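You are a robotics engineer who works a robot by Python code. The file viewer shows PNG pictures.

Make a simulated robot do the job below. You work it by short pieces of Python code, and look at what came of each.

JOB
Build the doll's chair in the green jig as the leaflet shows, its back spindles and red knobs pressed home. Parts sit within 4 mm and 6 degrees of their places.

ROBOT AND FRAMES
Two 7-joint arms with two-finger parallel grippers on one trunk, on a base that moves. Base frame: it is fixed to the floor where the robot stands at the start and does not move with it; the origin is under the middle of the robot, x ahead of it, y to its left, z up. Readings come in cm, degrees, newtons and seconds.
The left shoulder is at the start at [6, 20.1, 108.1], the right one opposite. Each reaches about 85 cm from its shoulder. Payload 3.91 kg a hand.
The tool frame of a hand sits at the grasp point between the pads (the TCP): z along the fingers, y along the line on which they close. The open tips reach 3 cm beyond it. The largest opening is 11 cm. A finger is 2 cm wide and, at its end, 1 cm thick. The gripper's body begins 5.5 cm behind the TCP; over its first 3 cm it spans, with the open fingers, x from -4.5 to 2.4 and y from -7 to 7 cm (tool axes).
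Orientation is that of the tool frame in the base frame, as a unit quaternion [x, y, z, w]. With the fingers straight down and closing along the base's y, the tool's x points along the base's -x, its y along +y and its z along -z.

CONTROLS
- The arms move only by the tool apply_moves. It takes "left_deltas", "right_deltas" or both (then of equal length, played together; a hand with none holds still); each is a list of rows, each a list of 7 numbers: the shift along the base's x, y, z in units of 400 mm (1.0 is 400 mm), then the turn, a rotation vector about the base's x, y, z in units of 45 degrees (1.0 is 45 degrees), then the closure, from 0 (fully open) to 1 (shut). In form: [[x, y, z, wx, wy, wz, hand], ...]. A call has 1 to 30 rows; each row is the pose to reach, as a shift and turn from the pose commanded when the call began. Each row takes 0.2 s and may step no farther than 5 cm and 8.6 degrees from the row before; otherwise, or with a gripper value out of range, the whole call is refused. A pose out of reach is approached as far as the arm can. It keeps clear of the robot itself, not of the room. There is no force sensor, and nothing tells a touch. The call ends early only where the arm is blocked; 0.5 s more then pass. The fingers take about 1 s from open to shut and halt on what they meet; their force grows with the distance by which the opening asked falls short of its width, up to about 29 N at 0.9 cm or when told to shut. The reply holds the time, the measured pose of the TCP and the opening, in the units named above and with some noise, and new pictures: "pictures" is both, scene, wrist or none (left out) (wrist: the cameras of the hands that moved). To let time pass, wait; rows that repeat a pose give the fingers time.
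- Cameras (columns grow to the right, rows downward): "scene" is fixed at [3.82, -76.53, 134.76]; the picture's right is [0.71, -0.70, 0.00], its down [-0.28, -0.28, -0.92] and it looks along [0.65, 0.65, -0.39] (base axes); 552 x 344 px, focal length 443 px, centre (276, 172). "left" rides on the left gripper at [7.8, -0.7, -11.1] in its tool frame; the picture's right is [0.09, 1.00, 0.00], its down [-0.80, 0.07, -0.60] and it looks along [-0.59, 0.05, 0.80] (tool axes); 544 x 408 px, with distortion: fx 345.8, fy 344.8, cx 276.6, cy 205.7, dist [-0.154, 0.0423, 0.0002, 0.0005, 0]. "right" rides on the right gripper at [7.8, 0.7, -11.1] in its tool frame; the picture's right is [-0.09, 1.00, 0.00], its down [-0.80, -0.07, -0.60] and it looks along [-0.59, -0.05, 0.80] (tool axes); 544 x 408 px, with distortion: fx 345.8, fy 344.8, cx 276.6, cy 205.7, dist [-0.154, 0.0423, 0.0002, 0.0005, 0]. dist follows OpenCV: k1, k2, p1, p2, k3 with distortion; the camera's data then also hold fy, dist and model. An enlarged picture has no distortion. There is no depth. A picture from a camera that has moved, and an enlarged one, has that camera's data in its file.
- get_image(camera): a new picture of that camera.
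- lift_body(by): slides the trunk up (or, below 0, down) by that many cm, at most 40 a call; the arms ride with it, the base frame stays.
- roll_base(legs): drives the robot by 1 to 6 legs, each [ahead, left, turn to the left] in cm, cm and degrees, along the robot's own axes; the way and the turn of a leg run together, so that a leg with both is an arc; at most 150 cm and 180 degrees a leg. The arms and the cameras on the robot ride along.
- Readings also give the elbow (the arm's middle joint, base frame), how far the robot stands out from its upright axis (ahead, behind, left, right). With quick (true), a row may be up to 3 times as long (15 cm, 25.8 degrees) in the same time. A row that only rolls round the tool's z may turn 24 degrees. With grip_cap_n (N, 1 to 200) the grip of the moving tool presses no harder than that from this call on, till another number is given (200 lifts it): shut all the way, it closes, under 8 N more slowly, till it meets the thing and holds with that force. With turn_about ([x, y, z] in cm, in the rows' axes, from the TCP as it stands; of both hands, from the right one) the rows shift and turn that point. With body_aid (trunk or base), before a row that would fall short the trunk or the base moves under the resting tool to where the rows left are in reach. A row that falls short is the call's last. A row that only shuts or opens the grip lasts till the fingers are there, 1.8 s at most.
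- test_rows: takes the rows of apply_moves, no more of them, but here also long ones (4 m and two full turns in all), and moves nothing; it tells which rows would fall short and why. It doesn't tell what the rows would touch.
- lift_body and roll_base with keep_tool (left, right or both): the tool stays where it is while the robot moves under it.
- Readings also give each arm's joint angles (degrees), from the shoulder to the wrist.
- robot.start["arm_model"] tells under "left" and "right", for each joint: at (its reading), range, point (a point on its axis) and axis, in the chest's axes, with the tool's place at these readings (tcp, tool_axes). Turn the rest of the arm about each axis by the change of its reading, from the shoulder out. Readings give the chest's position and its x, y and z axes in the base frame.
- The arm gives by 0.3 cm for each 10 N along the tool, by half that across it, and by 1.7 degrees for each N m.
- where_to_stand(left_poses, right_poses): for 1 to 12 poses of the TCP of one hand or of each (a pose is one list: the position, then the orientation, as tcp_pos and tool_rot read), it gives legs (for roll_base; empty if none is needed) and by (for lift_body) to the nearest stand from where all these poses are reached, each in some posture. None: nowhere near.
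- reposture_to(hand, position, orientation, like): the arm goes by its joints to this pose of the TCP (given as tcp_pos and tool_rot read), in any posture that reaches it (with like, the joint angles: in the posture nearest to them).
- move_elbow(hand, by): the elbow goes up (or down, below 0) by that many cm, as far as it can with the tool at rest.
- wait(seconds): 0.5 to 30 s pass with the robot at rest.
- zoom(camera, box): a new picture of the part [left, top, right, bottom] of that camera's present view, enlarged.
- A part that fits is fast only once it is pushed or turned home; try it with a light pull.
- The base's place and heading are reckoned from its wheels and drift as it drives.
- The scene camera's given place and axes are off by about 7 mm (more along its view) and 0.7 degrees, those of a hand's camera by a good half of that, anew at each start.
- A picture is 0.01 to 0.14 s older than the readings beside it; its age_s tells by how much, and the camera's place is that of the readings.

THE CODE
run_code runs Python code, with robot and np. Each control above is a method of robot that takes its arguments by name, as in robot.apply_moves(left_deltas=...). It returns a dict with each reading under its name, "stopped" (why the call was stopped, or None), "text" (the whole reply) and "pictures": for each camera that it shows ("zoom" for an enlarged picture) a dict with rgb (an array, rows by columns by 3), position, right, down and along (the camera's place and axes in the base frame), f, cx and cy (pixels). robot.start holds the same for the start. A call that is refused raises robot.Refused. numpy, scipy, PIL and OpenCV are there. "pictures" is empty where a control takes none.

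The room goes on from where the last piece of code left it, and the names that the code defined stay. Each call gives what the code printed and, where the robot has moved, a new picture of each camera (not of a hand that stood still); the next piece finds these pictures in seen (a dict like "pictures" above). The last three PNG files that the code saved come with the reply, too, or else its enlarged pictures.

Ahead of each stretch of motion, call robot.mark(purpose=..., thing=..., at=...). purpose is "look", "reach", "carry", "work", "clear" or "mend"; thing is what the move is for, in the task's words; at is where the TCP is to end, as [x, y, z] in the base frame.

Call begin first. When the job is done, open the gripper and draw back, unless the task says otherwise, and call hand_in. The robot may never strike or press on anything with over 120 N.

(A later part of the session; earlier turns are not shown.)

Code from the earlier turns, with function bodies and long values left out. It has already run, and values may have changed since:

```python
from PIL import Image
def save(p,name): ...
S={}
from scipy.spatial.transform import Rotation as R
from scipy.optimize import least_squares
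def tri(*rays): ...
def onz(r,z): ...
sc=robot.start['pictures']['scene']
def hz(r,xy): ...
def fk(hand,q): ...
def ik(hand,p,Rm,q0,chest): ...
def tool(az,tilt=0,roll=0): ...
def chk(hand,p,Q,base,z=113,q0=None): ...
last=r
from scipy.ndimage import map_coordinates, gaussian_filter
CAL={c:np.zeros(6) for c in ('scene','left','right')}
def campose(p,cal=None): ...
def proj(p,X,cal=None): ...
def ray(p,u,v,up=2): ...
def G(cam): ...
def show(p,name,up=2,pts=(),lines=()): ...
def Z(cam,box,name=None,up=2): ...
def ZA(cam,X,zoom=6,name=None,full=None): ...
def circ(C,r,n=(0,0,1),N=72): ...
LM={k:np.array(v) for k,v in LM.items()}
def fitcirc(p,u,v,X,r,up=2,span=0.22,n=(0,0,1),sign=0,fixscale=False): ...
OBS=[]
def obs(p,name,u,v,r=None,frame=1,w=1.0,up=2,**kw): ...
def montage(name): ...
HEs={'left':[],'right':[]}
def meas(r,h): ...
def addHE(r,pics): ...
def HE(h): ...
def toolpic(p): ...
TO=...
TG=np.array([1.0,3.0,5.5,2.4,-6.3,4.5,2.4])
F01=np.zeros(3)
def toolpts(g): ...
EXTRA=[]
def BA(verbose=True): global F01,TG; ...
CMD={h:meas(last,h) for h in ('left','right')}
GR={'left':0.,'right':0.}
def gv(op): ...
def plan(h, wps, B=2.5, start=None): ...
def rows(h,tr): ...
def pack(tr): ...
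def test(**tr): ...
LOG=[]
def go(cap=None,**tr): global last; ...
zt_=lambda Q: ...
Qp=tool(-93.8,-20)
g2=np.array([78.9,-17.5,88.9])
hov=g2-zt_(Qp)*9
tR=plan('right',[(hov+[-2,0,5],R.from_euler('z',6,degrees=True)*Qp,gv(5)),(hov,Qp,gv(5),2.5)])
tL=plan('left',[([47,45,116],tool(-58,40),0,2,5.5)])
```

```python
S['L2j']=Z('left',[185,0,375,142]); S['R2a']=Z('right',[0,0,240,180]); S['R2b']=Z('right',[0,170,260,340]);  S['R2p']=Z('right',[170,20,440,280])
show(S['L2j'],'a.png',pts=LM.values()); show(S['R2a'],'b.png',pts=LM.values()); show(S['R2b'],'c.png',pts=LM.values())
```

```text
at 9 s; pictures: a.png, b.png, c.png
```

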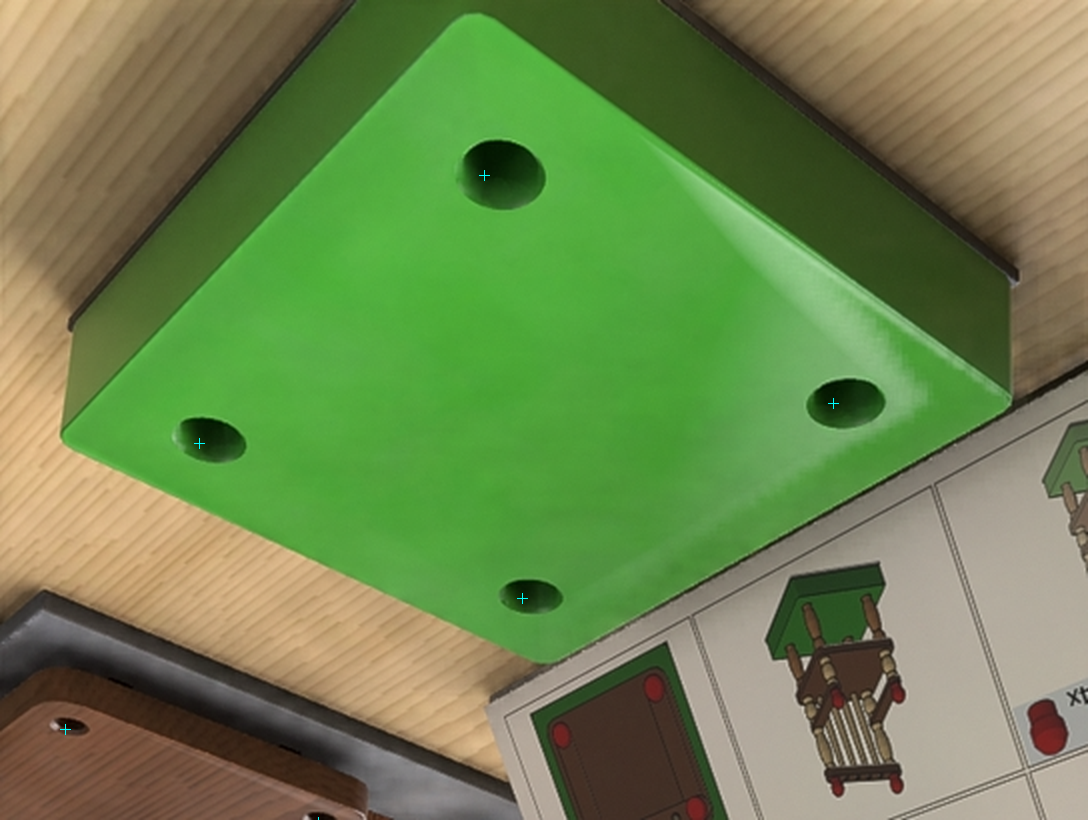

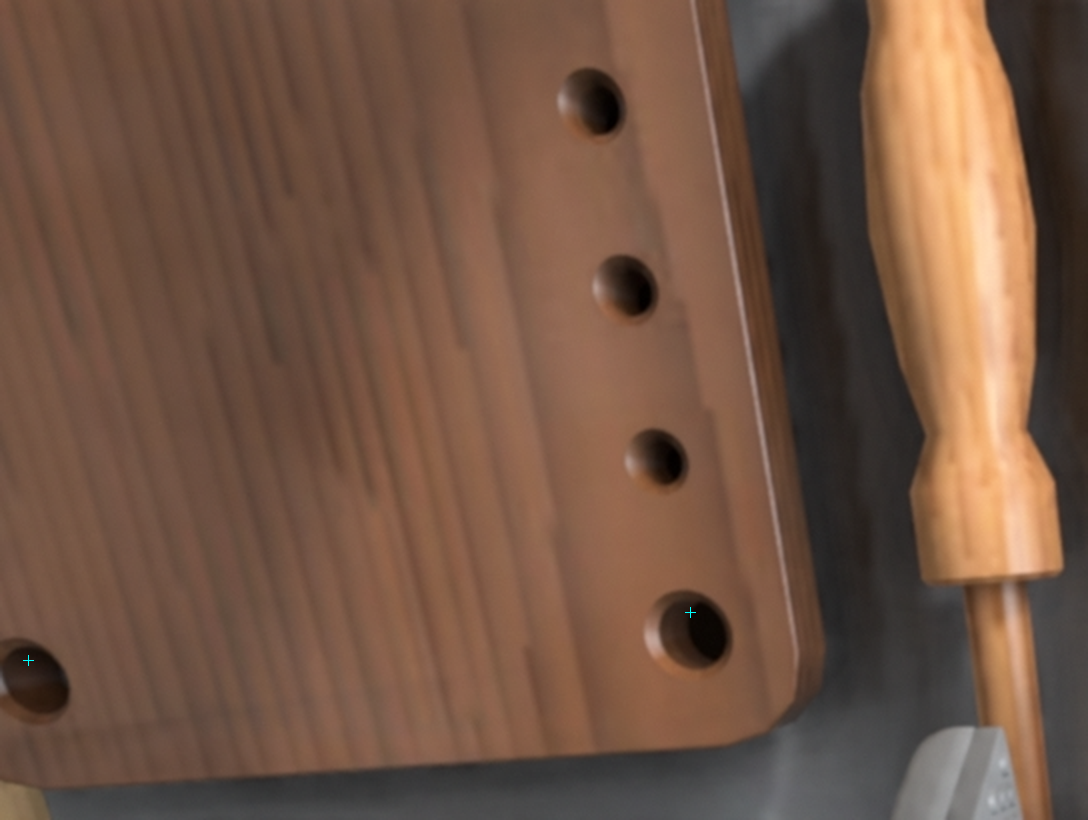

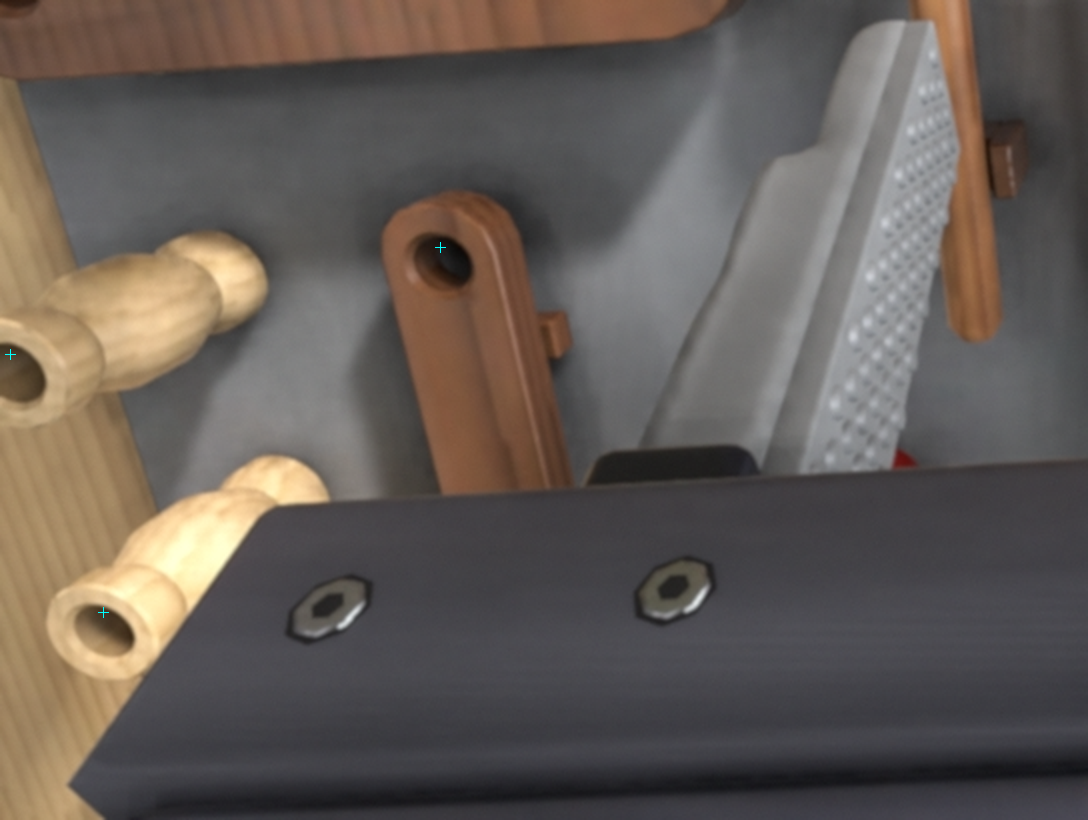

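```python
for n,u,v in [('jFL',502,175),('jFR',209,440),('jBL',846,403),('jBR',531,596)]: obs(S['L2j'],n,u,v,0.92)
obs(S['L2j'],'sFL',70,726,None)
obs(S['R2a'],'sBR',688,633,0.68,span=0.12); obs(S['R2a'],'sFR',24,680,None,w=0.7)
obs(S['R2b'],'a1L',440,262,None); obs(S['R2b'],'s2',101,630,None)
LM.update({'h4':LM['sBR']*0.8+LM['sBL']*0.2,'h3':LM['sBR']*0.6+LM['sBL']*0.4,'h2':LM['sBR']*0.4+LM['sBL']*0.6,'h1':LM['sBR']*0.2+LM['sBL']*0.8})
for n,u,v in [('h4',657,460),('h3',625,289),('h2',591,104)]: obs(S['R2a'],n,u,v,0.5,span=0.12)
for n,u,v in [('h1',596,157),('h2',661,189),('h3',728,223),('h4',797,258)]: obs(S['seat'],n,u,v,0.47)
for n,u,v in [('h4',565,556),('h3',632,591),('h2',696,624),('h1',759,657)]: obs(S['R1s'],n,u,v,None)
montage('a.png')
VIEW={}
def vkey(p): return (p['cam'],)+tuple(np.round(p['position'],2))+tuple(np.round(p['along'],4))
def BA(verbose=True):
    global TG,F01
    names=sorted({o['name'] for o in OBS}); cams=['scene','left','right']; views=sorted({vkey(o['p']) for o in OBS if o['p']['cam']!='scene'}); nl=3*len(names)
    x0=np.r_[np.concatenate([CAL[c] for c in cams]),F01,TG,np.concatenate([LM[n] for n in names]),np.zeros(6*len(views))]
    TP=[(toolpic(p),(np.array(uv)+.5)/2-.5) for p,uv in TO]
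    grp={}
    for o in OBS: grp.setdefault((vkey(o['p']),o['p']['f'],o['p']['cx'],o['p']['cy'],o['frame']),[]).append(o)
    def f(x,ret=False):
        cal={c:x[6*i:6*i+6] for i,c in enumerate(cams)}; F=x[18:21]; g=x[21:28]; L=dict(zip(names,x[28:28+nl].reshape(-1,3))); V=dict(zip(views,x[28+nl:].reshape(-1,6))); res=[]; per=[]
        for k,os_ in grp.items():
            X=np.array([L[o['name']] for o in os_]); p=os_[0]['p']
            if k[-1]==0: X=R.from_euler('z',F[2],degrees=True).apply(X)+[F[0],F[1],0]
            d=np.linalg.norm(X-p['position'],axis=1)[:,None]; e=(proj(p,X,cal[p['cam']]+V.get(k[0],0))-[o['uv'] for o in os_])*d/p['f']
            res+=list((e*np.array([o['w'] for o in os_])[:,None]/0.025).ravel()); per+=list(zip(os_,e))
        for p,uv in TP: res+=list(((proj(p,toolpts(g),cal[p['cam']])-uv)/0.8).ravel())
        res+=list((g[:3]-[0.95,3,5.53])/[0.08,0.06,0.05])
        res+=list(cal['scene']/np.r_[[np.radians(.6)]*3,.6,.6,1.2])
        for c in cams[1:]: res+=list(cal[c]/np.r_[[np.radians(.35)]*3,.3,.3,.4])
        for v in views: res+=list(V[v]/np.r_[[np.radians(.08)]*3,.06,.06,.06])
        res+=list(F/[.5,.5,.5])
        for n in names: res+=list((L[n]-LM[n])/3)
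        for gp in (['jFL','jFR','jBL','jBR'],['sFL','sFR','sBL','sBR','h1','h2','h3','h4'],['s1','s2','s4','s5'],['s3','s6']):
            res+=[(L[a][2]-L[gp[0]][2])/0.02 for a in gp[1:] if a in L]
        for e in EXTRA: res+=list(e(cal,L))
        return per if ret else np.array(res)
    s=least_squares(f,x0,loss='soft_l1',f_scale=2,x_scale='jac',max_nfev=25); x=s.x
    for i,c in enumerate(cams): CAL[c]=x[6*i:6*i+6]
    F01=x[18:21]; TG=x[21:28]; LM.update(zip(names,x[28:28+nl].reshape(-1,3))); VIEW.update(zip(views,x[28+nl:].reshape(-1,6)))
    sd=np.sqrt(np.diag(np.linalg.pinv(s.jac.T@s.jac)))
    if verbose:
        for i,c in enumerate(cams): print(c,np.degrees(CAL[c][:3]),CAL[c][3:],'sd',np.degrees(sd[6*i:6*i+3]),sd[6*i+3:6*i+6])
        print('F',F01,'tool',TG,'cost',s.cost)
        for v in views: print(v[:2],np.degrees(VIEW[v][:3]),VIEW[v][3:])
        for i,n in enumerate(names): print(n,LM[n],sd[28+3*i:31+3*i])
        print([(o['p']['cam'][0],o['name'],np.round(e,2).tolist()) for o,e in f(x,True) if np.linalg.norm(e)>0.06])
def campose(p,cal=None):
    c=CAL[p['cam']]+VIEW.get(vkey(p),0) if cal is None else cal
    M=np.array([p['right'],p['down'],p['along']]).T
    U,_,Vt=np.linalg.svd(M); M=U@Vt
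    return np.array(p['position'])+M@c[3:], M@R.from_rotvec(c[:3]).as_matrix()
BA()
for h in HEs: print([a for a,b in HEs[h]],[np.degrees((HEs[h][0][1].inv()*b).as_rotvec()) for a,b in HEs[h]])
show(S['R2p'],'b.png')
```

```text
scene [ 0.31  0.5  -0.16] [-0.33  1.2  -0.69] sd [0.09 0.1  0.08] [0.18 0.18 0.21]
left [-0.07 -0.14  0.05] [ 0.35 -0.33  0.09] sd [0.1  0.08 0.07] [0.02 0.04 0.09]
right [ 0.04 -0.09 -0.26] [ 0.09 -0.43 -0.02] sd [0.1  0.1  0.07] [0.04 0.05 0.09]
F [ 0.02 -0.06  0.28] tool [ 0.88  3.    5.56  2.13 -6.29  4.68  2.57] cost 28.40194932486225
('left', np.float64(33.8)) [-0.   -0.03  0.05] [ 0.    0.   -0.01]
('left', np.float64(36.28)) [0.03 0.   0.05] [-0.02 -0.02  0.02]
('left', np.float64(39.47)) [-0.02 -0.02 -0.07] [-0.06  0.01  0.01]
('right', np.float64(28.81)) [ 0.    0.02 -0.02] [0.02 0.   0.01]
('right', np.float64(44.63)) [-0.   -0.04  0.03] [-0.    0.02 -0.06]
('right', np.float64(79.48)) [0.02 0.05 0.04] [ 0.06 -0.07  0.01]
a1L [ 64.73 -22.47  88.46] [0.06 0.07 0.1 ]
h1 [71.01 -7.35 89.2 ] [0.06 0.06 0.09]
h2 [70.8  -9.74 89.21] [0.06 0.06 0.09]
h3 [ 70.62 -12.12  89.2 ] [0.06 0.06 0.09]
h4 [ 70.43 -14.52  89.19] [0.06 0.06 0.09]
jBL [67.93 27.65 89.87] [0.07 0.06 0.08]
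jBR [67.21 15.26 89.87] [0.06 0.05 0.08]
jFL [56.95 28.29 89.87] [0.06 0.05 0.08]
jFR [56.23 15.89 89.87] [0.05 0.05 0.08]
s1 [ 58.96 -22.56  91.53] [0.06 0.07 0.1 ]
s2 [ 58.63 -27.52  91.54] [0.07 0.07 0.1 ]
s3 [ 58.24 -32.48  94.36] [0.09 0.08 0.11]
s4 [ 57.86 -37.45  91.54] [0.08 0.09 0.1 ]
s5 [ 57.48 -42.43  91.53] [0.09 0.09 0.1 ]
s6 [ 57.05 -47.44  94.36] [0.12 0.1  0.11]
sBL [71.25 -4.72 89.2 ] [0.06 0.06 0.09]
sBR [ 70.24 -17.09  89.2 ] [0.06 0.06 0.09]
sFL [60.25 -3.9  89.2 ] [0.05 0.05 0.09]
sFR [ 59.26 -16.25  89.21] [0.06 0.06 0.09]
[]
[array([  7.61,  -0.8 , -11.24]), array([  7.77,  -0.89, -11.06]), array([  7.74,  -0.47, -11.05])] [array([0., 0., 0.]), array([0.09, 0.2 , 0.05]), array([-0.07,  0.14,  0.04])]
[array([  7.68,   0.56, -11.14]), array([  7.9 ,   0.63, -11.12]), array([  7.79,   0.76, -11.32])] [array([0., 0., 0.]), array([ 0.03,  0.13, -0.09]), array([-0.03,  0.01, -0.11])]
at 9 s; pictures: a.png, b.png
```

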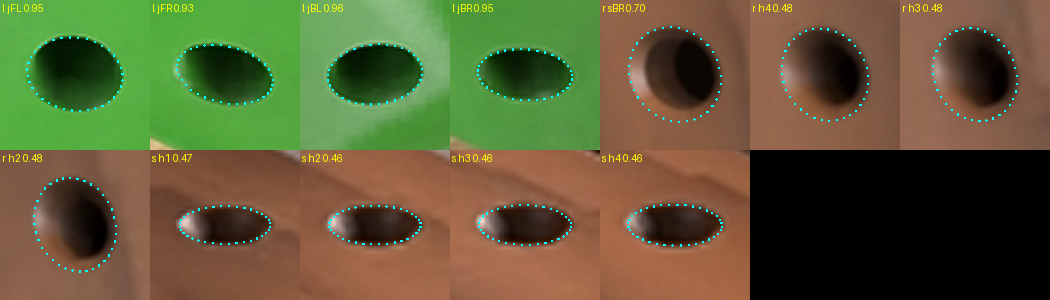

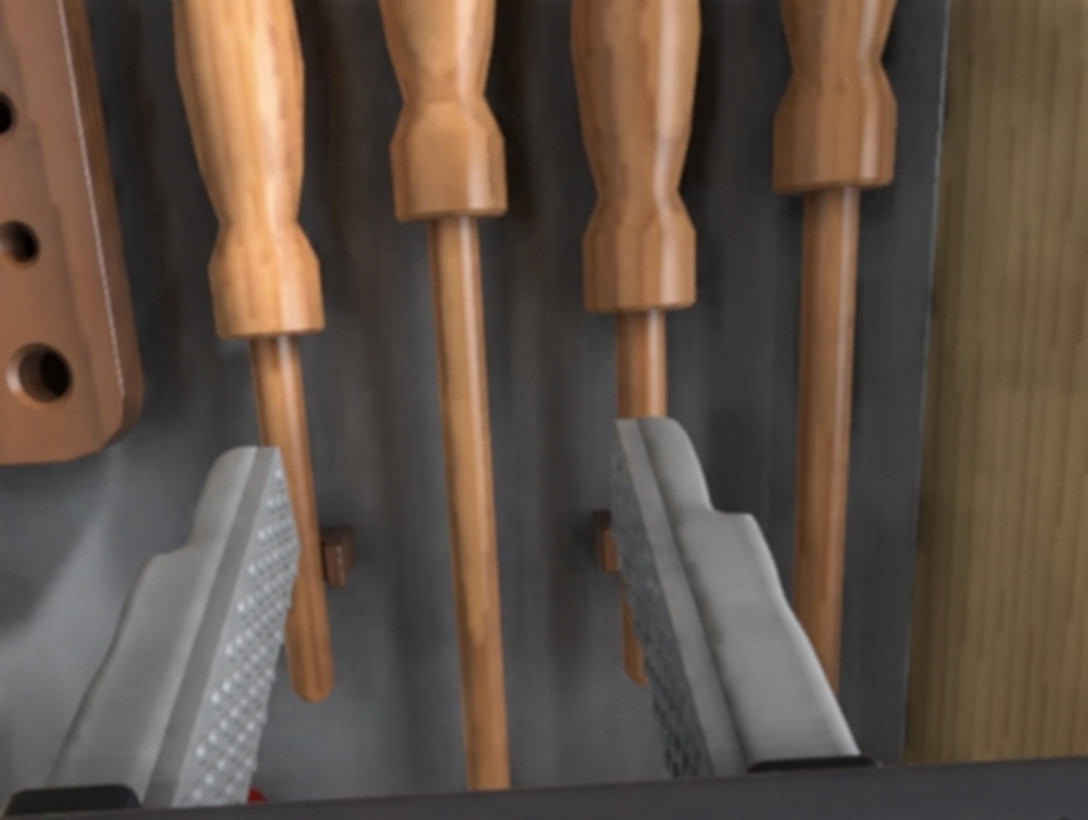

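```python
def HE(h):
    s=1 if h=='right' else -1; a=np.radians(5.1)*s; t=np.radians(36.42)
    rt=np.array([-np.sin(a),np.cos(a),0]); al=np.array([-np.sin(t)*np.cos(a),-np.sin(t)*np.sin(a),np.cos(t)])
    return np.array([7.77,0.69*s,-11.13]),R.from_matrix(np.array([rt,np.cross(al,rt),al]).T)
print([np.degrees(R.concatenate([b*HE(h)[1].inv() for a,b in HEs[h]]).mean().as_rotvec()) for h in HEs])
def tcp(h,p=None):
    p=p or G(h); o,M=campose(p,np.zeros(6)); t,Qc=HE(h); Q=R.from_matrix(M)*Qc.inv()
    return o-Q.apply(t),Q
BA(False)
for h in HEs:
    p,Q=tcp(h); print(h,p,p-CMD[h][0],np.degrees((Q*CMD[h][1].inv()).as_rotvec()))
def fitcyl(p,A,B,r,search=0.3,N=24,draw=None):
    # centre line of a cylinder between A and B; returns rays through the fitted ends
    A,B=np.array(A,float),np.array(B,float); im=np.stack([gaussian_filter(p['rgb'][...,k].astype(float),0.7) for k in range(3)],-1)
    ss=np.linspace(0,1,N); X=A+np.outer(ss,B-A); o,M=campose(p); n=np.cross(B-A,A-o); n/=np.linalg.norm(n)
    ts=np.arange(-r-search-0.1,r+search+0.1,0.005); Gm=[]
    for x in X:
        P=proj(p,x+np.outer(ts,n)); V=np.stack([map_coordinates(im[...,k],[P[:,1],P[:,0]],order=1,mode='nearest') for k in range(3)],-1)
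        V=np.sqrt(V+4); g=np.linalg.norm(np.gradient(gaussian_filter(V,(2,0)),axis=0),axis=1); Gm.append(np.sqrt(g))
    Gm=np.array(Gm); best=(-1,)
    offs=np.arange(-search,search,0.01); a,b=np.meshgrid(offs,offs,indexing='ij')
    for rr in np.arange(r-0.04,r+0.041,0.01):
        s1=0;s2=0
        for i,s in enumerate(ss):
            c=a*(1-s)+b*s; s1=s1+np.interp(c-rr,ts,Gm[i]); s2=s2+np.interp(c+rr,ts,Gm[i])
        sc_=s1*s2; k=np.unravel_index(sc_.argmax(),sc_.shape)
        if sc_[k]>best[0]: best=(sc_[k],offs[k[0]],offs[k[1]],rr)
    _,a,b,rr=best; A2,B2=A+a*n,B+b*n
    if draw is not None: draw+= [np.array([A2+rr*n,B2+rr*n]),np.array([A2-rr*n,B2-rr*n])]
    m=np.cross(A2-o,B2-o); m/=np.linalg.norm(m)
    return m,m@o,rr
def line3(planes,A,B):
    d=np.array(B,float)-A; d/=np.linalg.norm(d); Mx=np.array([p[0] for p in planes]+[d])
    return [np.linalg.lstsq(Mx,np.array([p[1] for p in planes]+[d@X]),rcond=None)[0] for X in (A,B)]
POST={}; d1=[];d2=[]
for n,cs,ts_,cr,tr_,L0,L1,M1 in [('p1',(338,376),(541,468),(274,338),None,0.6,3.5,2.3),('p2',(381,318),(832,519),(452,216),None,0.6,12,12),('p3',(510,305),(713,391),(641,311),None,0.6,3.5,1.9),('p4',(546,255),(997,439),(831,187),None,0.6,12,8.5)]:
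    C=onz(ray(S['posts'],*cs),88.9); T=onz(ray(S['posts'],*ts_),88.9); u=(T-C)/np.linalg.norm(T-C)
    pl=[fitcyl(S['posts'],C+L0*u,C+L1*u,0.45,0.15,draw=d1),fitcyl(S['R2p'],C+L0*u,C+M1*u,0.45,0.35,draw=d2)]
    A,B=line3(pl,C,T); POST[n]=(A,B); print(n,A,B,'r',[p[2] for p in pl],'az',np.degrees(np.arctan2(*(B-A)[[1,0]])),np.linalg.norm(B-A))
show(S['posts'],'a.png',lines=d1); show(S['R2p'],'b.png',lines=d2)
print('tray',tri(ray(S['seatc'],60,222),ray(S['R1s'],1071,386),ray(S['L2j'],44,591)),'table',tri(ray(S['jig'],437,636),ray(S['L1j'],400,67),ray(S['R1j'],443,54)))
```

```text
[array([-0.07, -0.03,  0.12]), array([-0.02, -0.08, -0.04])]
left [ 47.02  44.92 115.94] [ 0.02 -0.08 -0.06] [ 0.26 -0.14  0.04]
right [ 78.54 -20.65  97.44] [-0.16 -0.08  0.09] [-0.29  0.12  0.09]
p1 [ 75.21 -17.1   88.89] [ 74.64 -25.    88.77] r [np.float64(0.42000000000000004), np.float64(0.41000000000000003)] az -94.15007467887418 7.922866836243647
p2 [ 79.25 -15.34  88.92] [ 77.99 -32.48  88.84] r [np.float64(0.41000000000000003), np.float64(0.41000000000000003)] az -94.19792096024977 17.187620516846227
p3 [ 82.74 -17.52  88.84] [ 82.05 -25.51  88.85] r [np.float64(0.4900000000000001), np.float64(0.4900000000000001)] az -94.90057020555287 8.012765835514282
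p4 [ 86.63 -15.93  88.79] [ 85.41 -33.07  88.68] r [np.float64(0.43000000000000005), np.float64(0.4900000000000001)] az -94.07586146345803 17.185107656073438
tray (array([57.74, -0.87, 86.44]), [0.3, 0.17, 0.27]) table (array([53.04, 13.09, 86.16]), [0.07, 0.04, 0.1])
at 9 s; pictures: a.png, b.png
```

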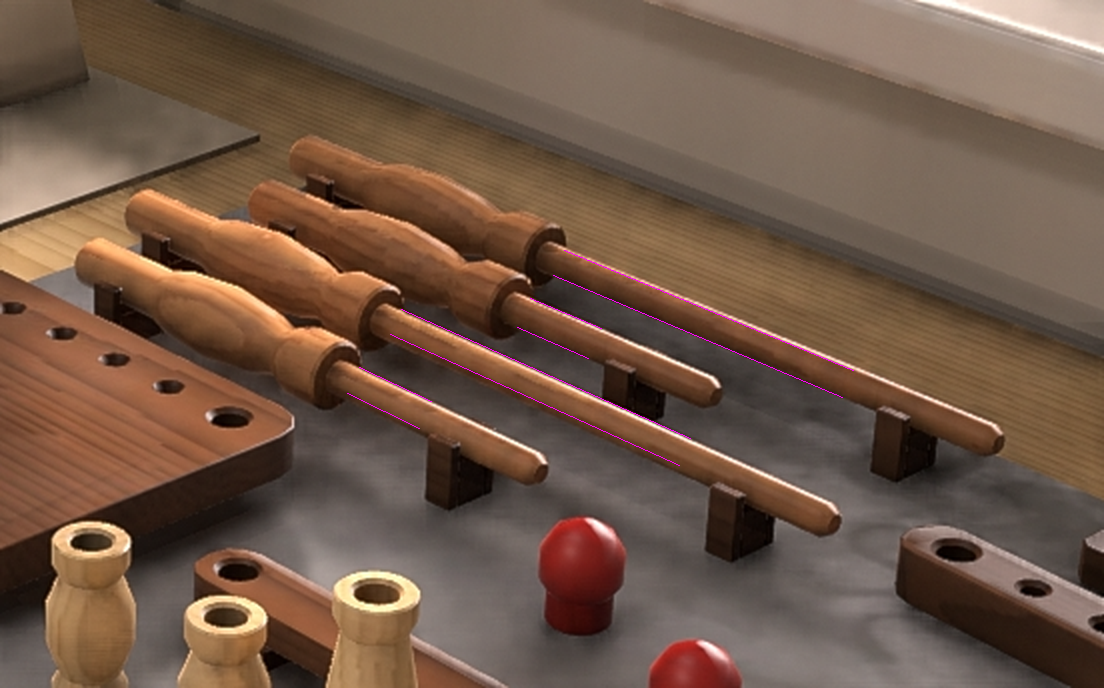

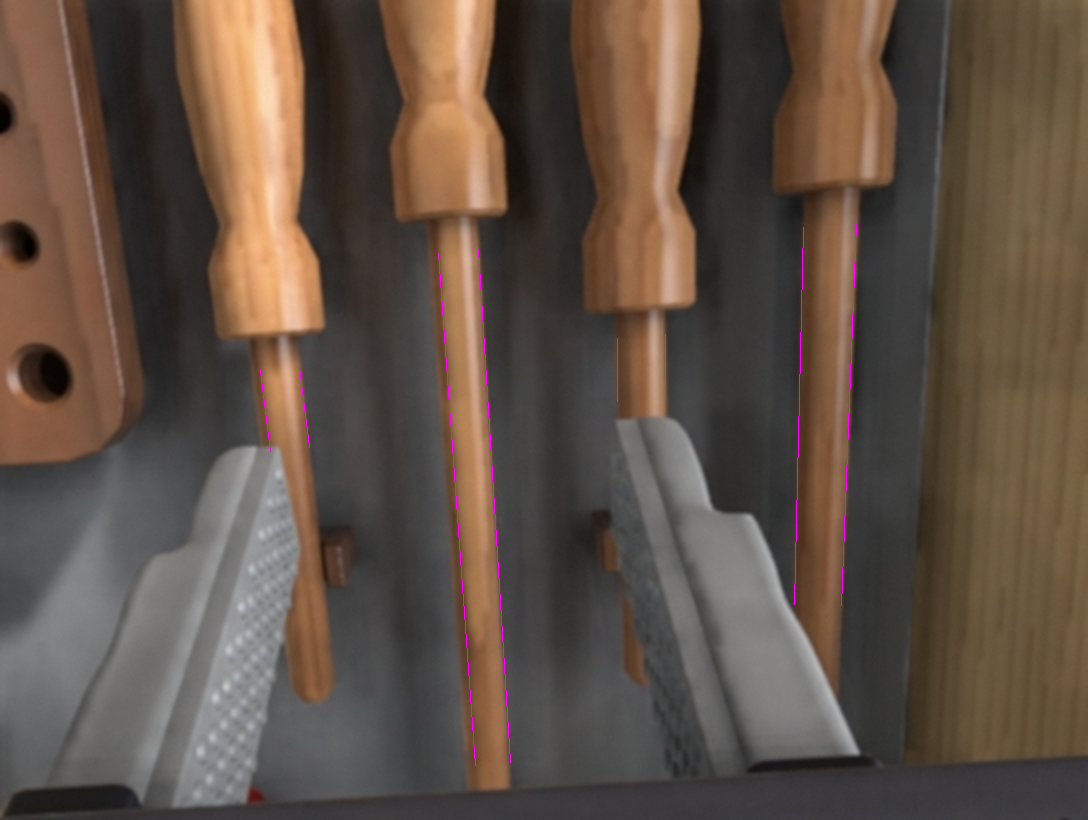

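```python
def fitcyl(p,A,B,r,search=0.3,N=24,draw=None,dr=0.015):
    A,B=np.array(A,float),np.array(B,float); im=np.stack([gaussian_filter(p['rgb'][...,k].astype(float),0.7) for k in range(3)],-1)
    ss=np.linspace(0,1,N); X=A+np.outer(ss,B-A); o,M=campose(p); n=np.cross(B-A,A-o); n/=np.linalg.norm(n)
    ts=np.arange(-r-search-0.1,r+search+0.1,0.005); Gm=[]
    for x in X:
        P=proj(p,x+np.outer(ts,n)); V=np.stack([map_coordinates(im[...,k],[P[:,1],P[:,0]],order=1,mode='nearest') for k in range(3)],-1)
        V=np.log(V+15); m=V.mean(1,keepdims=True); V=np.c_[3*(V-m),m]
        g=np.linalg.norm(np.gradient(gaussian_filter(V,(2,0)),axis=0),axis=1); Gm.append(np.sqrt(g))
    Gm=np.array(Gm); best=(-1,)
    offs=np.arange(-search,search,0.01); a,b=np.meshgrid(offs,offs,indexing='ij')
    for rr in np.arange(r-dr,r+dr+1e-6,0.015):
        s1=0;s2=0
        for i,s in enumerate(ss):
            c=a*(1-s)+b*s; s1=s1+np.interp(c-rr,ts,Gm[i]); s2=s2+np.interp(c+rr,ts,Gm[i])
        sc_=s1*s2; k=np.unravel_index(sc_.argmax(),sc_.shape)
        if sc_[k]>best[0]: best=(sc_[k],offs[k[0]],offs[k[1]],rr)
    _,a,b,rr=best; A2,B2=A+a*n,B+b*n
    if draw is not None: draw+= [np.array([A2+rr*n,B2+rr*n]),np.array([A2-rr*n,B2-rr*n])]
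    m=np.cross(A2-o,B2-o); m/=np.linalg.norm(m)
    return m,m@o,round(float(rr),3)
for n,L1,M1 in [('p1',3.5,2.3),('p2',12,12),('p3',3.5,1.9),('p4',12,8.5)]:
    C,T=POST[n]; u=(T-C)/np.linalg.norm(T-C)
    pl=[fitcyl(S['posts'],C+.6*u,C+L1*u,0.48,0.15,dr=.03),fitcyl(S['R2p'],C+.6*u,C+M1*u,0.48,0.2,dr=.03)]
    A,B=line3(pl,C,T); POST[n]=(A,B); print(n,A,B,'r',[p[2] for p in pl],'az',np.degrees(np.arctan2(*(B-A)[[1,0]])))
for n,f_ in [('p1',(84,262)),('p2',(134,212)),('p3',(257,203)),('p4',(297,158))]: print(n,np.linalg.norm(onz(ray(S['posts'],*f_),88.85)-POST[n][0]))
Lf=G('left'); lfa=onz(ray(S['seat'],402,118),86.3); lfb=onz(ray(S['l5'],285,615),86.3); lfc,e=tri(ray(sc,292,74,1),ray(Lf,318,259,1)); print(lfa,lfb,lfc,e)
ZT=86.15; ZTR=86.85
def sdbox(c,h,Q=None):
    c=np.array(c,float);h=np.array(h,float);M=np.eye(3) if Q is None else Q.as_matrix()
    def f(P):
        q=np.abs((P-c)@M)-h; return np.linalg.norm(np.maximum(q,0),axis=1)+np.minimum(q.max(1),0)
    return f
def sdcap(a,b,r):
    a=np.array(a,float);b=np.array(b,float);L=np.linalg.norm(b-a);u=(b-a)/L
    def f(P):
        t=(P-a)@u; q=np.c_[np.linalg.norm(P-a-np.outer(t,u),axis=1)-r,np.abs(t-L/2)-L/2]
        return np.linalg.norm(np.maximum(q,0),axis=1)+np.minimum(q.max(1),0)
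    return f
Rz=lambda a:R.from_euler('z',a,degrees=True)
EZ=np.array([0,0,1.]); JC=np.mean([LM[k] for k in('jFL','jFR','jBL','jBR')],0); JYAW=np.degrees(np.arctan2(*(LM['jBL']+LM['jBR']-LM['jFL']-LM['jFR'])[[1,0]])); print(JC,JYAW)
SC=np.mean([LM[k] for k in('sFL','sFR','sBL','sBR')],0); SYAW=np.degrees(np.arctan2(*(LM['sBL']+LM['sBR']-LM['sFL']-LM['sFR'])[[1,0]])); print(SC,SYAW)
e1=(lfb-lfa)/np.linalg.norm(lfb-lfa); e2=lfc-lfa; e2-=e1*(e2@e1); Hh=np.linalg.norm(e2); e2/=Hh
ENV={'table':sdbox([71,20,ZT-40],[28.5,85,40],Rz(-2.5)),'tray':sdbox([72,-27.5,ZTR-.35],[16,25.5,.35],Rz(-4.1)),'jig':sdbox(JC-[0,0,1.9],[8.1,8.8,1.9],Rz(JYAW)),
 'leaflet':sdbox((lfa+lfb)/2+e2*Hh/2,[np.linalg.norm(lfb-lfa)/2,Hh/2,0.3],R.from_matrix(np.array([e1,e2,np.cross(e1,e2)]).T)),
 'sill':sdbox([99,20,96],[4.5,64,2],Rz(-2.3)),'seat':sdbox(SC-[0,0,.7],[7.1,7.9,.7],Rz(SYAW))}
for k in ('s1','s2','s3','s4','s5','s6'): ENV[k]=sdcap([*LM[k][:2],ZTR],LM[k],1.2)
for n,(A,B) in POST.items():
    u=(B-A)/np.linalg.norm(B-A); ENV[n]=sdcap(A,B,.49); ENV[n+'b']=sdcap(A-11*u,A,1.15)
KN={}
for n,P,b,t in [('k1',S['sl'],(527,161),(532,79)),('k2',S['sl'],(620,267),(626,180)),('k3',S['sl'],(857,377),(862,283)),('k4',S['sp'],(528,648),(534,576))]:
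    B=onz(ray(P,*b),ZTR); KN[n]=B; ENV[n]=sdcap(B,B+3.2*EZ,1.2); print(n,B,hz(ray(P,*t),B[:2]))
P=S['sp']; B=onz(ray(P,752,518),ZTR);T=hz(ray(P,754,497),B[:2]); print('rack',B,T); SP={}
for i,(b,s,t) in enumerate([((448,346),(487,64),(491,32)),((539,386),(586,95),(591,62)),((638,426),(692,128),(697,94)),((741,472),(804,164),(811,129))]):
    B=onz(ray(P,*b),T[2]); SP['sp%d'%(i+1)]=hz(ray(P,*s),B[:2]); ENV['sp%d'%(i+1)]=sdcap(B,hz(ray(P,*t),B[:2]),.55); print(B,hz(ray(P,*s),B[:2]),hz(ray(P,*t),B[:2]))
def grid(x,y,z,s):
    ax=[np.linspace(a,b,max(2,int(np.ceil(abs(b-a)/s))+1)) for a,b in (x,y,z)]; return np.stack(np.meshgrid(*ax),-1).reshape(-1,3)
def cylpts(a,b,r,s=0.8):
    a=np.array(a,float);b=np.array(b,float); return np.concatenate([circ(a+t*(b-a),r,b-a,max(8,int(6.3*r/s))) for t in np.linspace(0,1,int(np.linalg.norm(b-a)/s)+2)])
BODY=np.concatenate([grid((-4.5,2.4),(-7,7),(-11.5,-5.5),0.9),cylpts([0,0,-11],[0,0,-25],5,1.2),grid((6,11.5),(-3,3),(-15.5,-9.5),1.2),grid((2,8),(-2,2),(-15,-11),1.5)])
def fingers(op): return np.concatenate([np.r_[grid((-1,1),(s*op/2,s*(op/2+1)),(0,3),.35),grid((-1,1),(s*op/2,s*(op/2+1.8)),(-5.5,0),.6)] for s in(1,-1)])
def clear(tr,held=None,skip=(),lim=2.0,op=None):
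    out={}
    for i,(p,Q,g) in enumerate(tr):
        for nm,Pts in (('body',BODY),('fing',fingers(op or 11*(1-g))),('held',held)):
            if Pts is None: continue
            W=Q.apply(Pts)+p
            for k,f in ENV.items():
                if k in skip: continue
                d=f(W).min()
                if d<out.get((nm,k),(lim,))[0]: out[(nm,k)]=(round(float(d),2),i)
    print('clear:',out)
```

```text
p1 [ 75.14 -17.09  88.85] [ 74.46 -24.99  88.87] r [0.495, 0.51] az -94.9705088561759
p2 [ 79.18 -15.34  88.85] [ 77.86 -32.47  88.86] r [0.51, 0.51] az -94.39092202183983
p3 [ 82.76 -17.52  88.84] [ 82.07 -25.51  88.89] r [0.51, 0.51] az -94.93748612977562
p4 [ 86.67 -15.94  88.77] [ 85.4  -33.07  88.69] r [0.45, 0.51] az -94.26246432698304
p1 11.25002239087741
p2 11.198440668873666
p3 11.048699900820731
p4 11.154724061600016
[73.59  2.58 86.3 ] [75.89 43.97 86.3 ] [ 88.56   2.11 112.58] [0.03, 0.03]
[62.09 21.75 89.94] -3.3552640591481127
[ 65.24 -10.51  89.25] -4.360707061324228
k1 [ 71.56 -28.72  86.85] [ 71.54 -28.69  89.87]
k2 [ 68.34 -34.68  86.85] [ 68.31 -34.64  89.89]
k3 [ 68.28 -42.97  86.85] [ 68.19 -42.81  89.96]
k4 [ 67.83 -50.96  86.85] [ 67.75 -50.77  89.85]
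rack [ 82.03 -53.16  86.85] [ 82.01 -53.08  87.79]
[ 84.73 -38.39  87.79] [ 84.71 -38.34 101.21] [ 84.7  -38.32 102.64]
[ 84.25 -42.95  87.79] [ 84.24 -42.93 101.25] [ 84.23 -42.92 102.68]
[ 84.03 -47.44  87.79] [ 84.02 -47.4  101.21] [ 84.   -47.36 102.63]
[ 83.49 -51.95  87.79] [ 83.48 -51.92 101.25] [ 83.48 -51.91 102.67]
at 9 s; pictures: none, as the robot has not moved
```

```python
def postgrasp(n,beta=0,s=3.0,e=1.2,alpha=20):
    A,B=POST[n]; u=(B-A); u[2]=0; u/=np.linalg.norm(u); az=np.degrees(np.arctan2(u[1],u[0]))
    Q=R.from_rotvec(u*np.radians(beta))*tool(az,-alpha); P=A+s*u; p=P-(3-e)*zt_(Q)
    L=np.linalg.norm(B-A)
    return p,Q,dict(foot=Q.inv().apply(A-11.18*u-p),u=Q.inv().apply(u),L=L)
def postpts(H):
    f,u=H['foot'],H['u']; return np.concatenate([cylpts(f,f+3.3*u,.78,.5),cylpts(f+3.3*u,f+11.18*u,1.15),cylpts(f+11.18*u,f+(11.18+H['L'])*u,.5)])
def upright(Q,u):
    a=Q.apply(u); a=a/np.linalg.norm(a); w=np.cross(a,EZ); return R.from_rotvec(w/max(np.linalg.norm(w),1e-9)*np.arccos(np.clip(a[2],-1,1)))*Q
pg,Qg,H=postgrasp('p2'); print(pg,H)
t1=plan('right',[(pg-zt_(Qg)*3.5,Qg,gv(2.3),2.0),(pg,Qg,gv(2.3),1.2)],B=2)
clear(t1[3:],skip=('p2',)); test(right=t1)
def carrypost(pg,Qg,H,hole,az,h=1.3,via=None):
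    Qf=upright(tool(az,70),H['u']); pf=LM[hole]+h*EZ-Qf.apply(H['foot'])
    from scipy.spatial.transform import Slerp
    sl=Slerp([0,1],R.concatenate([Qg,Qf])); v=via or [[71,-13,103],[61,4,109]]
    return plan('right',[(pg+[0,0,3.5],Qg,1,2.2),(v[0],sl(.3),1),(v[1],sl(.68),1),(pf+[-0.5,-0.5,3],Qf,1),(pf,Qf,1,1.6)],start=(pg,Qg)),pf,Qf
t2,pf,Qf=carrypost(pg,Qg,H,'jBL',35); print(len(t2),pf)
clear(t2[1:],postpts(H),skip=('p2','p2b'),op=1,lim=4); test(right=t2)
```

```text
[ 78.9  -18.94  90.54] {'foot': array([13.32, -0.  ,  6.65]), 'u': array([-0.94, -0.  , -0.34]), 'L': np.float64(17.18795349299546)}
clear: {('fing', 'p1'): (1.16, 3), ('fing', 'p1b'): (0.59, 2), ('fing', 'p3'): (1.05, 3), ('fing', 'p3b'): (0.45, 3), ('fing', 'tray'): (0.53, 3), ('fing', 'table'): (1.23, 3), ('fing', 'p2b'): (1.67, 3)}
7 rows: every row is in reach
24 [ 66.55  26.65 106.04]
clear: {('fing', 'table'): (2.94, 0), ('fing', 'tray'): (2.24, 0), ('fing', 'p1'): (1.87, 0), ('fing', 'p1b'): (1.29, 0), ('fing', 'p3'): (1.8, 0), ('fing', 'p3b'): (1.3, 0), ('held', 'table'): (3.27, 0), ('held', 'tray'): (2.57, 0), ('held', 'p1'): (3.24, 0), ('held', 'p1b'): (1.81, 0), ('held', 'p3'): (3.12, 0), ('held', 'p3b'): (1.91, 0), ('held', 'jig'): (1.3, 22)}
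24 rows: every row is in reach
at 9 s; pictures: scene
```

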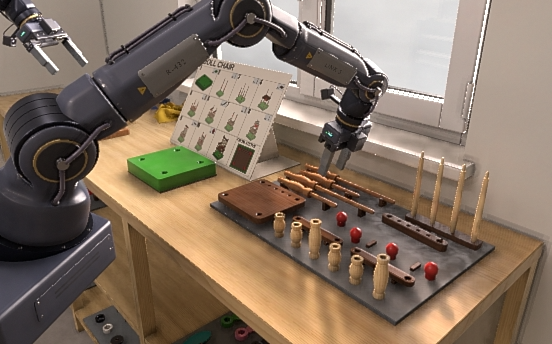

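```python
def sync(h): CMD[h]=tcp(h)
_go=go
def go(cap=None,dosync=True,**tr):
    global last
    a,n=pack(tr)
    if cap: a['grip_cap_n']=cap
    r=robot.apply_moves(pictures='wrist',**a); last=r
    for h,t in tr.items():
        CMD[h]=(t[-1][0],t[-1][1]); GR[h]=t[-1][2]; pic=r['pictures'][h]; pic['cam']=h; p,Q=tcp(h,pic); e=(p-CMD[h][0],np.degrees((Q*CMD[h][1].inv()).as_rotvec())); LOG.append((h,*e))
        print(h,n,'rows t',r['clock'],'pos',p,'err',e[0],e[1],'open',r[h+'_opening'],'q',np.round(r[h+'_joint angles']),'chest z',r['chest position'][2])
        if dosync: CMD[h]=(p,Q)
    if r['stopped'] or 'short' in r['text']: print('STOPPED',r['stopped'],r['text'])
    return r
def grip(t,g=1.0): return t+[(t[-1][0],t[-1][1],g)]
sync('right'); sync('left')
t1=grip(plan('right',[(pg-zt_(Qg)*3.5,Qg,gv(2.3),2.0),(pg,Qg,gv(2.3),1.2)],B=2))
robot.mark(purpose='reach',thing='long post',at=pg.tolist())
r=go(right=t1,dosync=False)
Z('right',[170,20,400,280],'a.png'); ZA('scene',pg,5,'b.png');
```

```text
right 8 rows t 11.3 pos [ 78.83 -18.9   90.44] err [-0.07  0.04 -0.1 ] [ 0.38 -0.    0.05] open 0.85 q [ 42.  52. -11.  56.  18.  62.  70.] chest z 113.13
at 11 s; pictures: scene, right, a.png, b.png
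```

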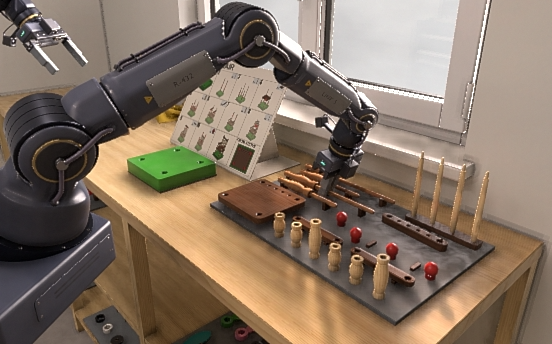

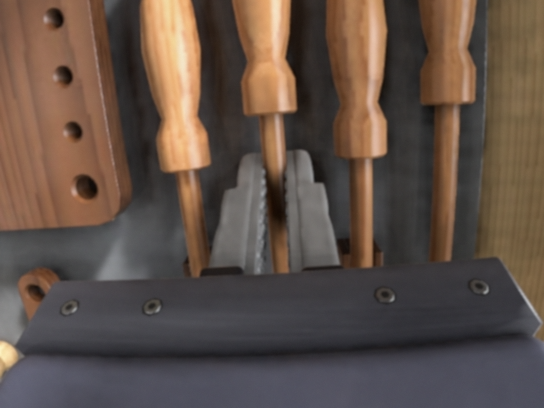

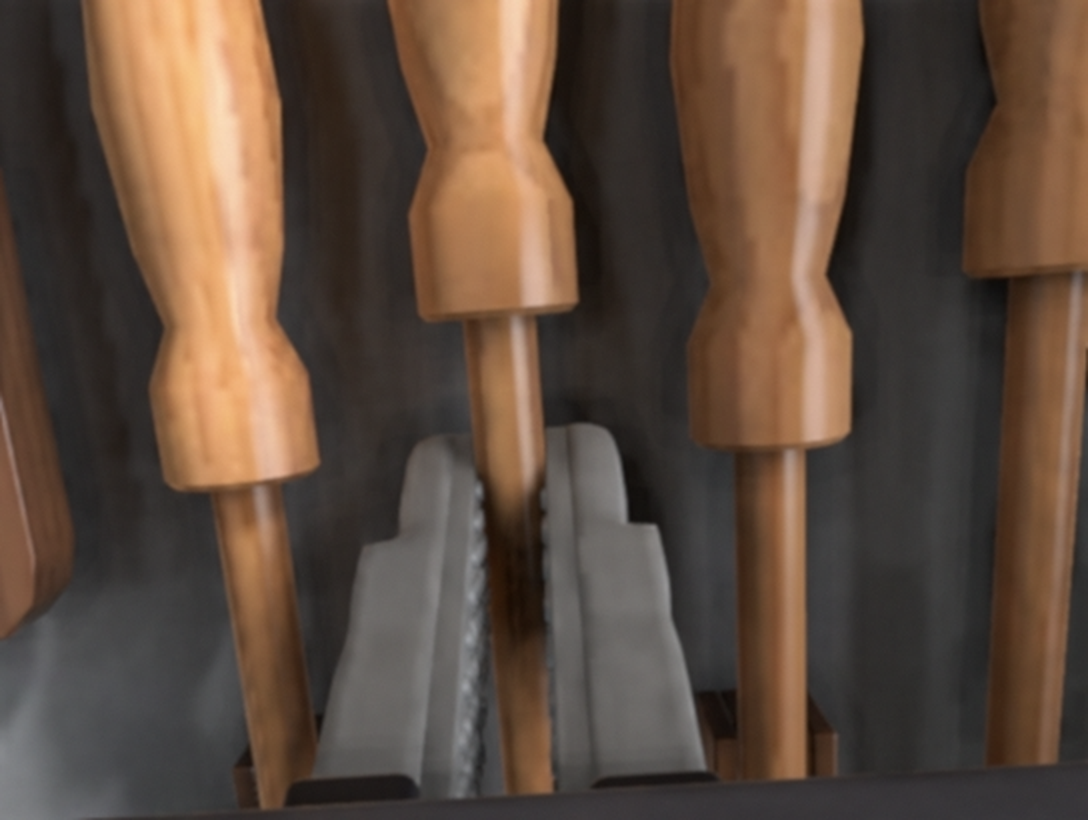

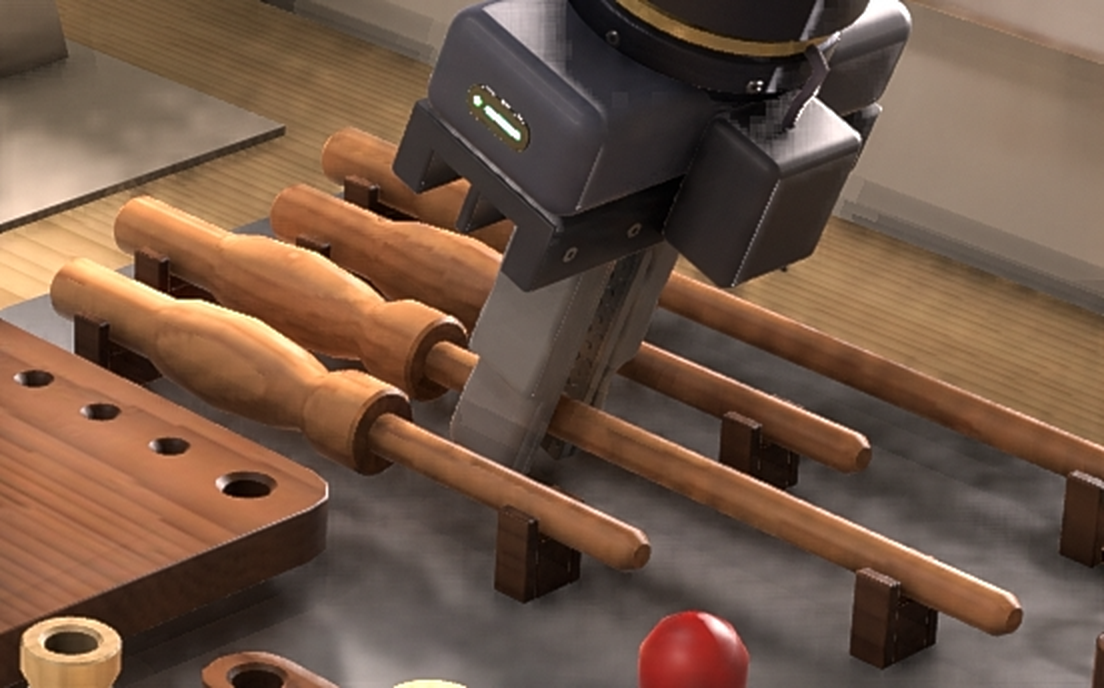

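```python
def auto(cam,items,zoom=4,span=0.15,**kw):
    full=G(cam)
    for n,r_ in items:
        p=ZA(cam,LM[n],zoom,full=full)
        if p is None: continue
        u,v=proj(p,LM[n])[0]; obs(p,n,u,v,r_,up=1,span=span,**kw)
auto('right',[('sBR',.7),('h4',.48),('h3',.48),('h2',.48)]); montage('a.png')
t2,pf,Qf=carrypost(pg,Qg,H,'jBL',35)
robot.mark(purpose='carry',thing='long post',at=pf.tolist())
r=go(right=t2); del ENV['p2'],ENV['p2b']
```

```text
right 24 rows t 17.4 pos [ 66.45  26.5  105.97] err [-0.1  -0.15 -0.07] [-0.16  0.61 -0.04] open 0.85 q [-60.  85. -81. 108. -21. -42.  76.] chest z 113.29
at 17 s; pictures: scene, right, a.png
```

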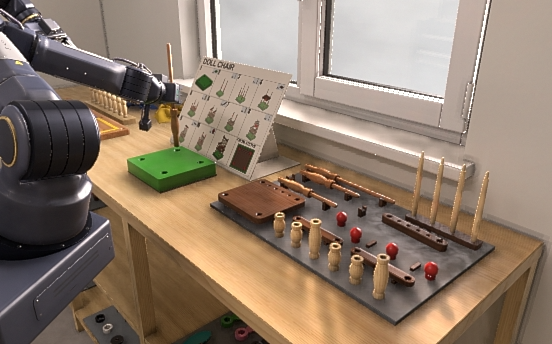

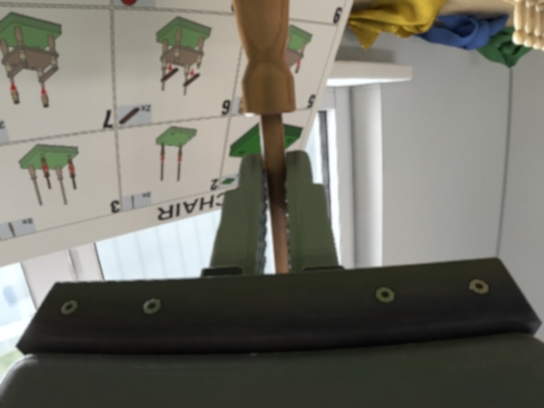

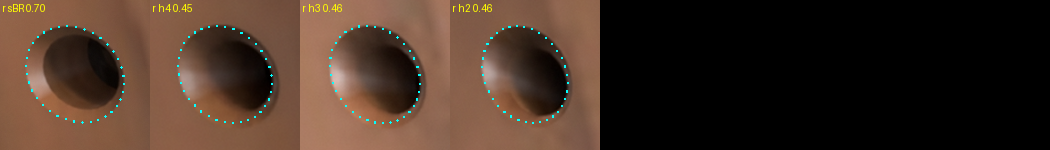

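```python
print(last['right_elbow'],last['left_elbow'])
del OBS[-3:]
auto('left',[('jFL',.94),('jFR',.94),('jBR',.94),('jBL',.94)]); montage('c.png'); BA(False); print(CAL, [LM[k] for k in ('jFL','jFR','jBR','jBL')])
def side(ims,name):
    h=max(i.height for i in ims); im=Image.new('RGB',(sum(i.width for i in ims),h)); x=0
    for i in ims: im.paste(i,(x,0)); x+=i.width
    im.save(name)
def crop(p,X,w,hh,up=2,flip=False,**kw):
    im=show(p,None,up,**kw); u,v=(proj(p,X)[0]+.5)*up; im=im.crop((int(u-w/2),int(v-hh/2),int(u+w/2),int(v+hh/2)))
    return im.rotate(180) if flip else im
def measpost(H,hole,fr=0.77):
    p,Q=tcp('right'); F=p+Q.apply(H['foot']); u=Q.apply(H['u']); out=[];ims=[]
    for (s0,s1,rr,zm) in ((0.4,2.6,fr,6),(11.18+H['L']-3.6 if H['L']<10 else 19,11.18+H['L']-0.7,0.5,5)):
        pl=[]
        for cam in ('scene','left'):
            P=ZA(cam,F+u*(s0+s1)/2,zm); d=[]
            if P is None: continue
            pl.append(fitcyl(P,F+s0*u,F+s1*u,rr,0.45,draw=d,dr=.045 if rr>.6 else .015)); ims.append(crop(P,F+u*(s0+s1)/2,270,600,flip=cam=='left',lines=d,pts=[LM[hole],F]))
        A,B=line3(pl,F+s0*u,F+s1*u); out.append((A+B)/2); print([q[2] for q in pl],A,B)
    side(ims,'a.png'); u2=out[1]-out[0]; u2/=np.linalg.norm(u2); F2=out[0]-1.5*u2
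    print('pred',F,u*57.3,'meas',F2,u2*57.3,'to hole',LM[hole]-F2)
    return dict(foot=Q.inv().apply(F2-p),u=Q.inv().apply(u2),L=H['L'])
H2=measpost(H,'jBL')
```

```text
[22.68, 20.42, 126.55] [10.24, 45.85, 136.3]
{'scene': array([ 0.01,  0.01, -0.  , -0.37,  1.19, -0.7 ]), 'left': array([-0.  , -0.  ,  0.  ,  0.32, -0.28,  0.12]), 'right': array([ 0.  , -0.  , -0.  ,  0.05, -0.39, -0.09])} [array([56.96, 28.26, 89.94]), array([56.23, 15.87, 89.94]), array([67.21, 15.24, 89.94]), array([67.93, 27.62, 89.95])]
[0.755, 0.785] [67.9  27.51 91.55] [67.9  27.5  93.75]
[0.485, 0.5] [ 67.99  27.47 110.15] [ 68.02  27.47 118.82]
pred [67.68 27.43 91.15] [ 0.61  0.16 57.3 ] meas [67.89 27.51 91.15] [ 0.28 -0.09 57.3 ] to hole [ 0.04  0.11 -1.21]
at 17 s; pictures: c.png, a.png
```

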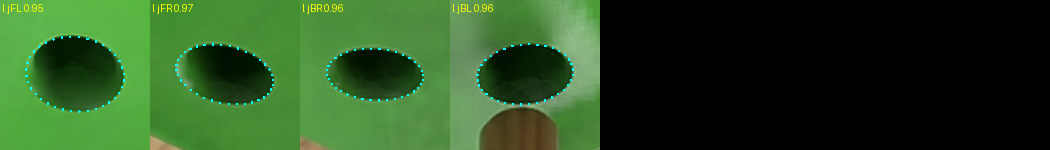

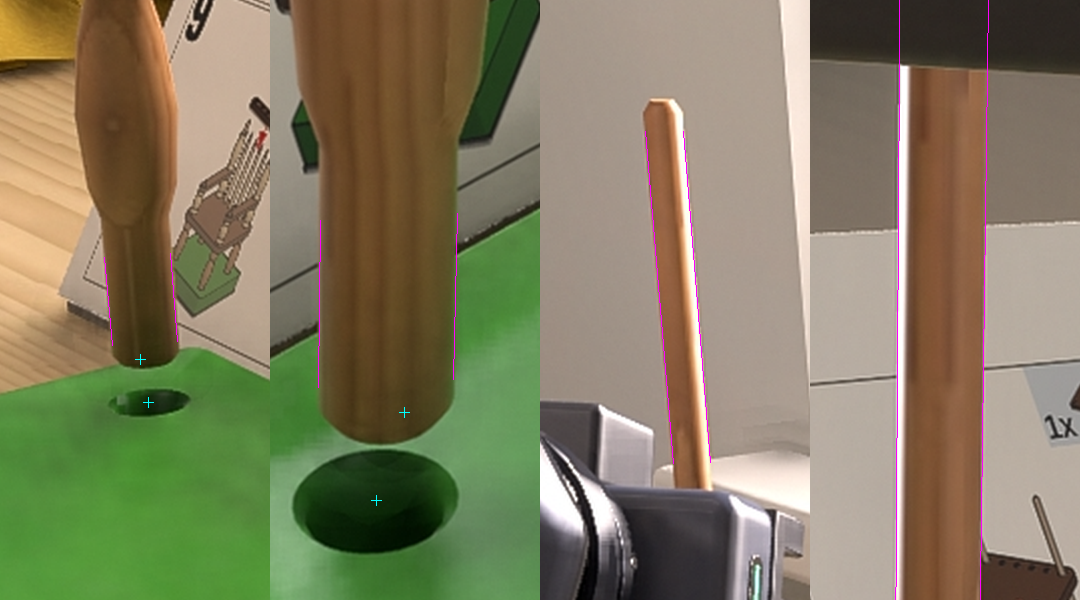

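```python
def insertpost(H,hole,depth):
    p,Q=tcp('right'); Qf=upright(Q,H['u']); at=lambda h:LM[hole]+h*EZ-Qf.apply(H['foot'])
    robot.mark(purpose='carry',thing='long post' if H['L']>10 else 'short post',at=at(-depth).tolist())
    return go(right=plan('right',[(at(0.5),Qf,1,0.5),(at(-0.6),Qf,1,0.6),(at(-depth),Qf,1,0.9)],B=1.5))
r=insertpost(H2,'jBL',2.6)
p,Q=tcp('right'); F=p+Q.apply(H2['foot']); print(F)
side([crop(ZA(c,F+[0,0,6],3),F+[0,0,6],500,680,flip=c=='left',pts=[F+11.18*EZ]) for c in('scene','left')],'a.png')
```

```text
right 7 rows t 19.2 pos [ 66.57  26.77 102.14] err [ 0.16  0.13 -0.01] [-0.15 -0.35 -0.07] open 0.85 q [-59.  91. -79. 108. -13. -44.  74.] chest z 113.09
[68.18 27.71 87.34]
at 19 s; pictures: scene, right, a.png
```

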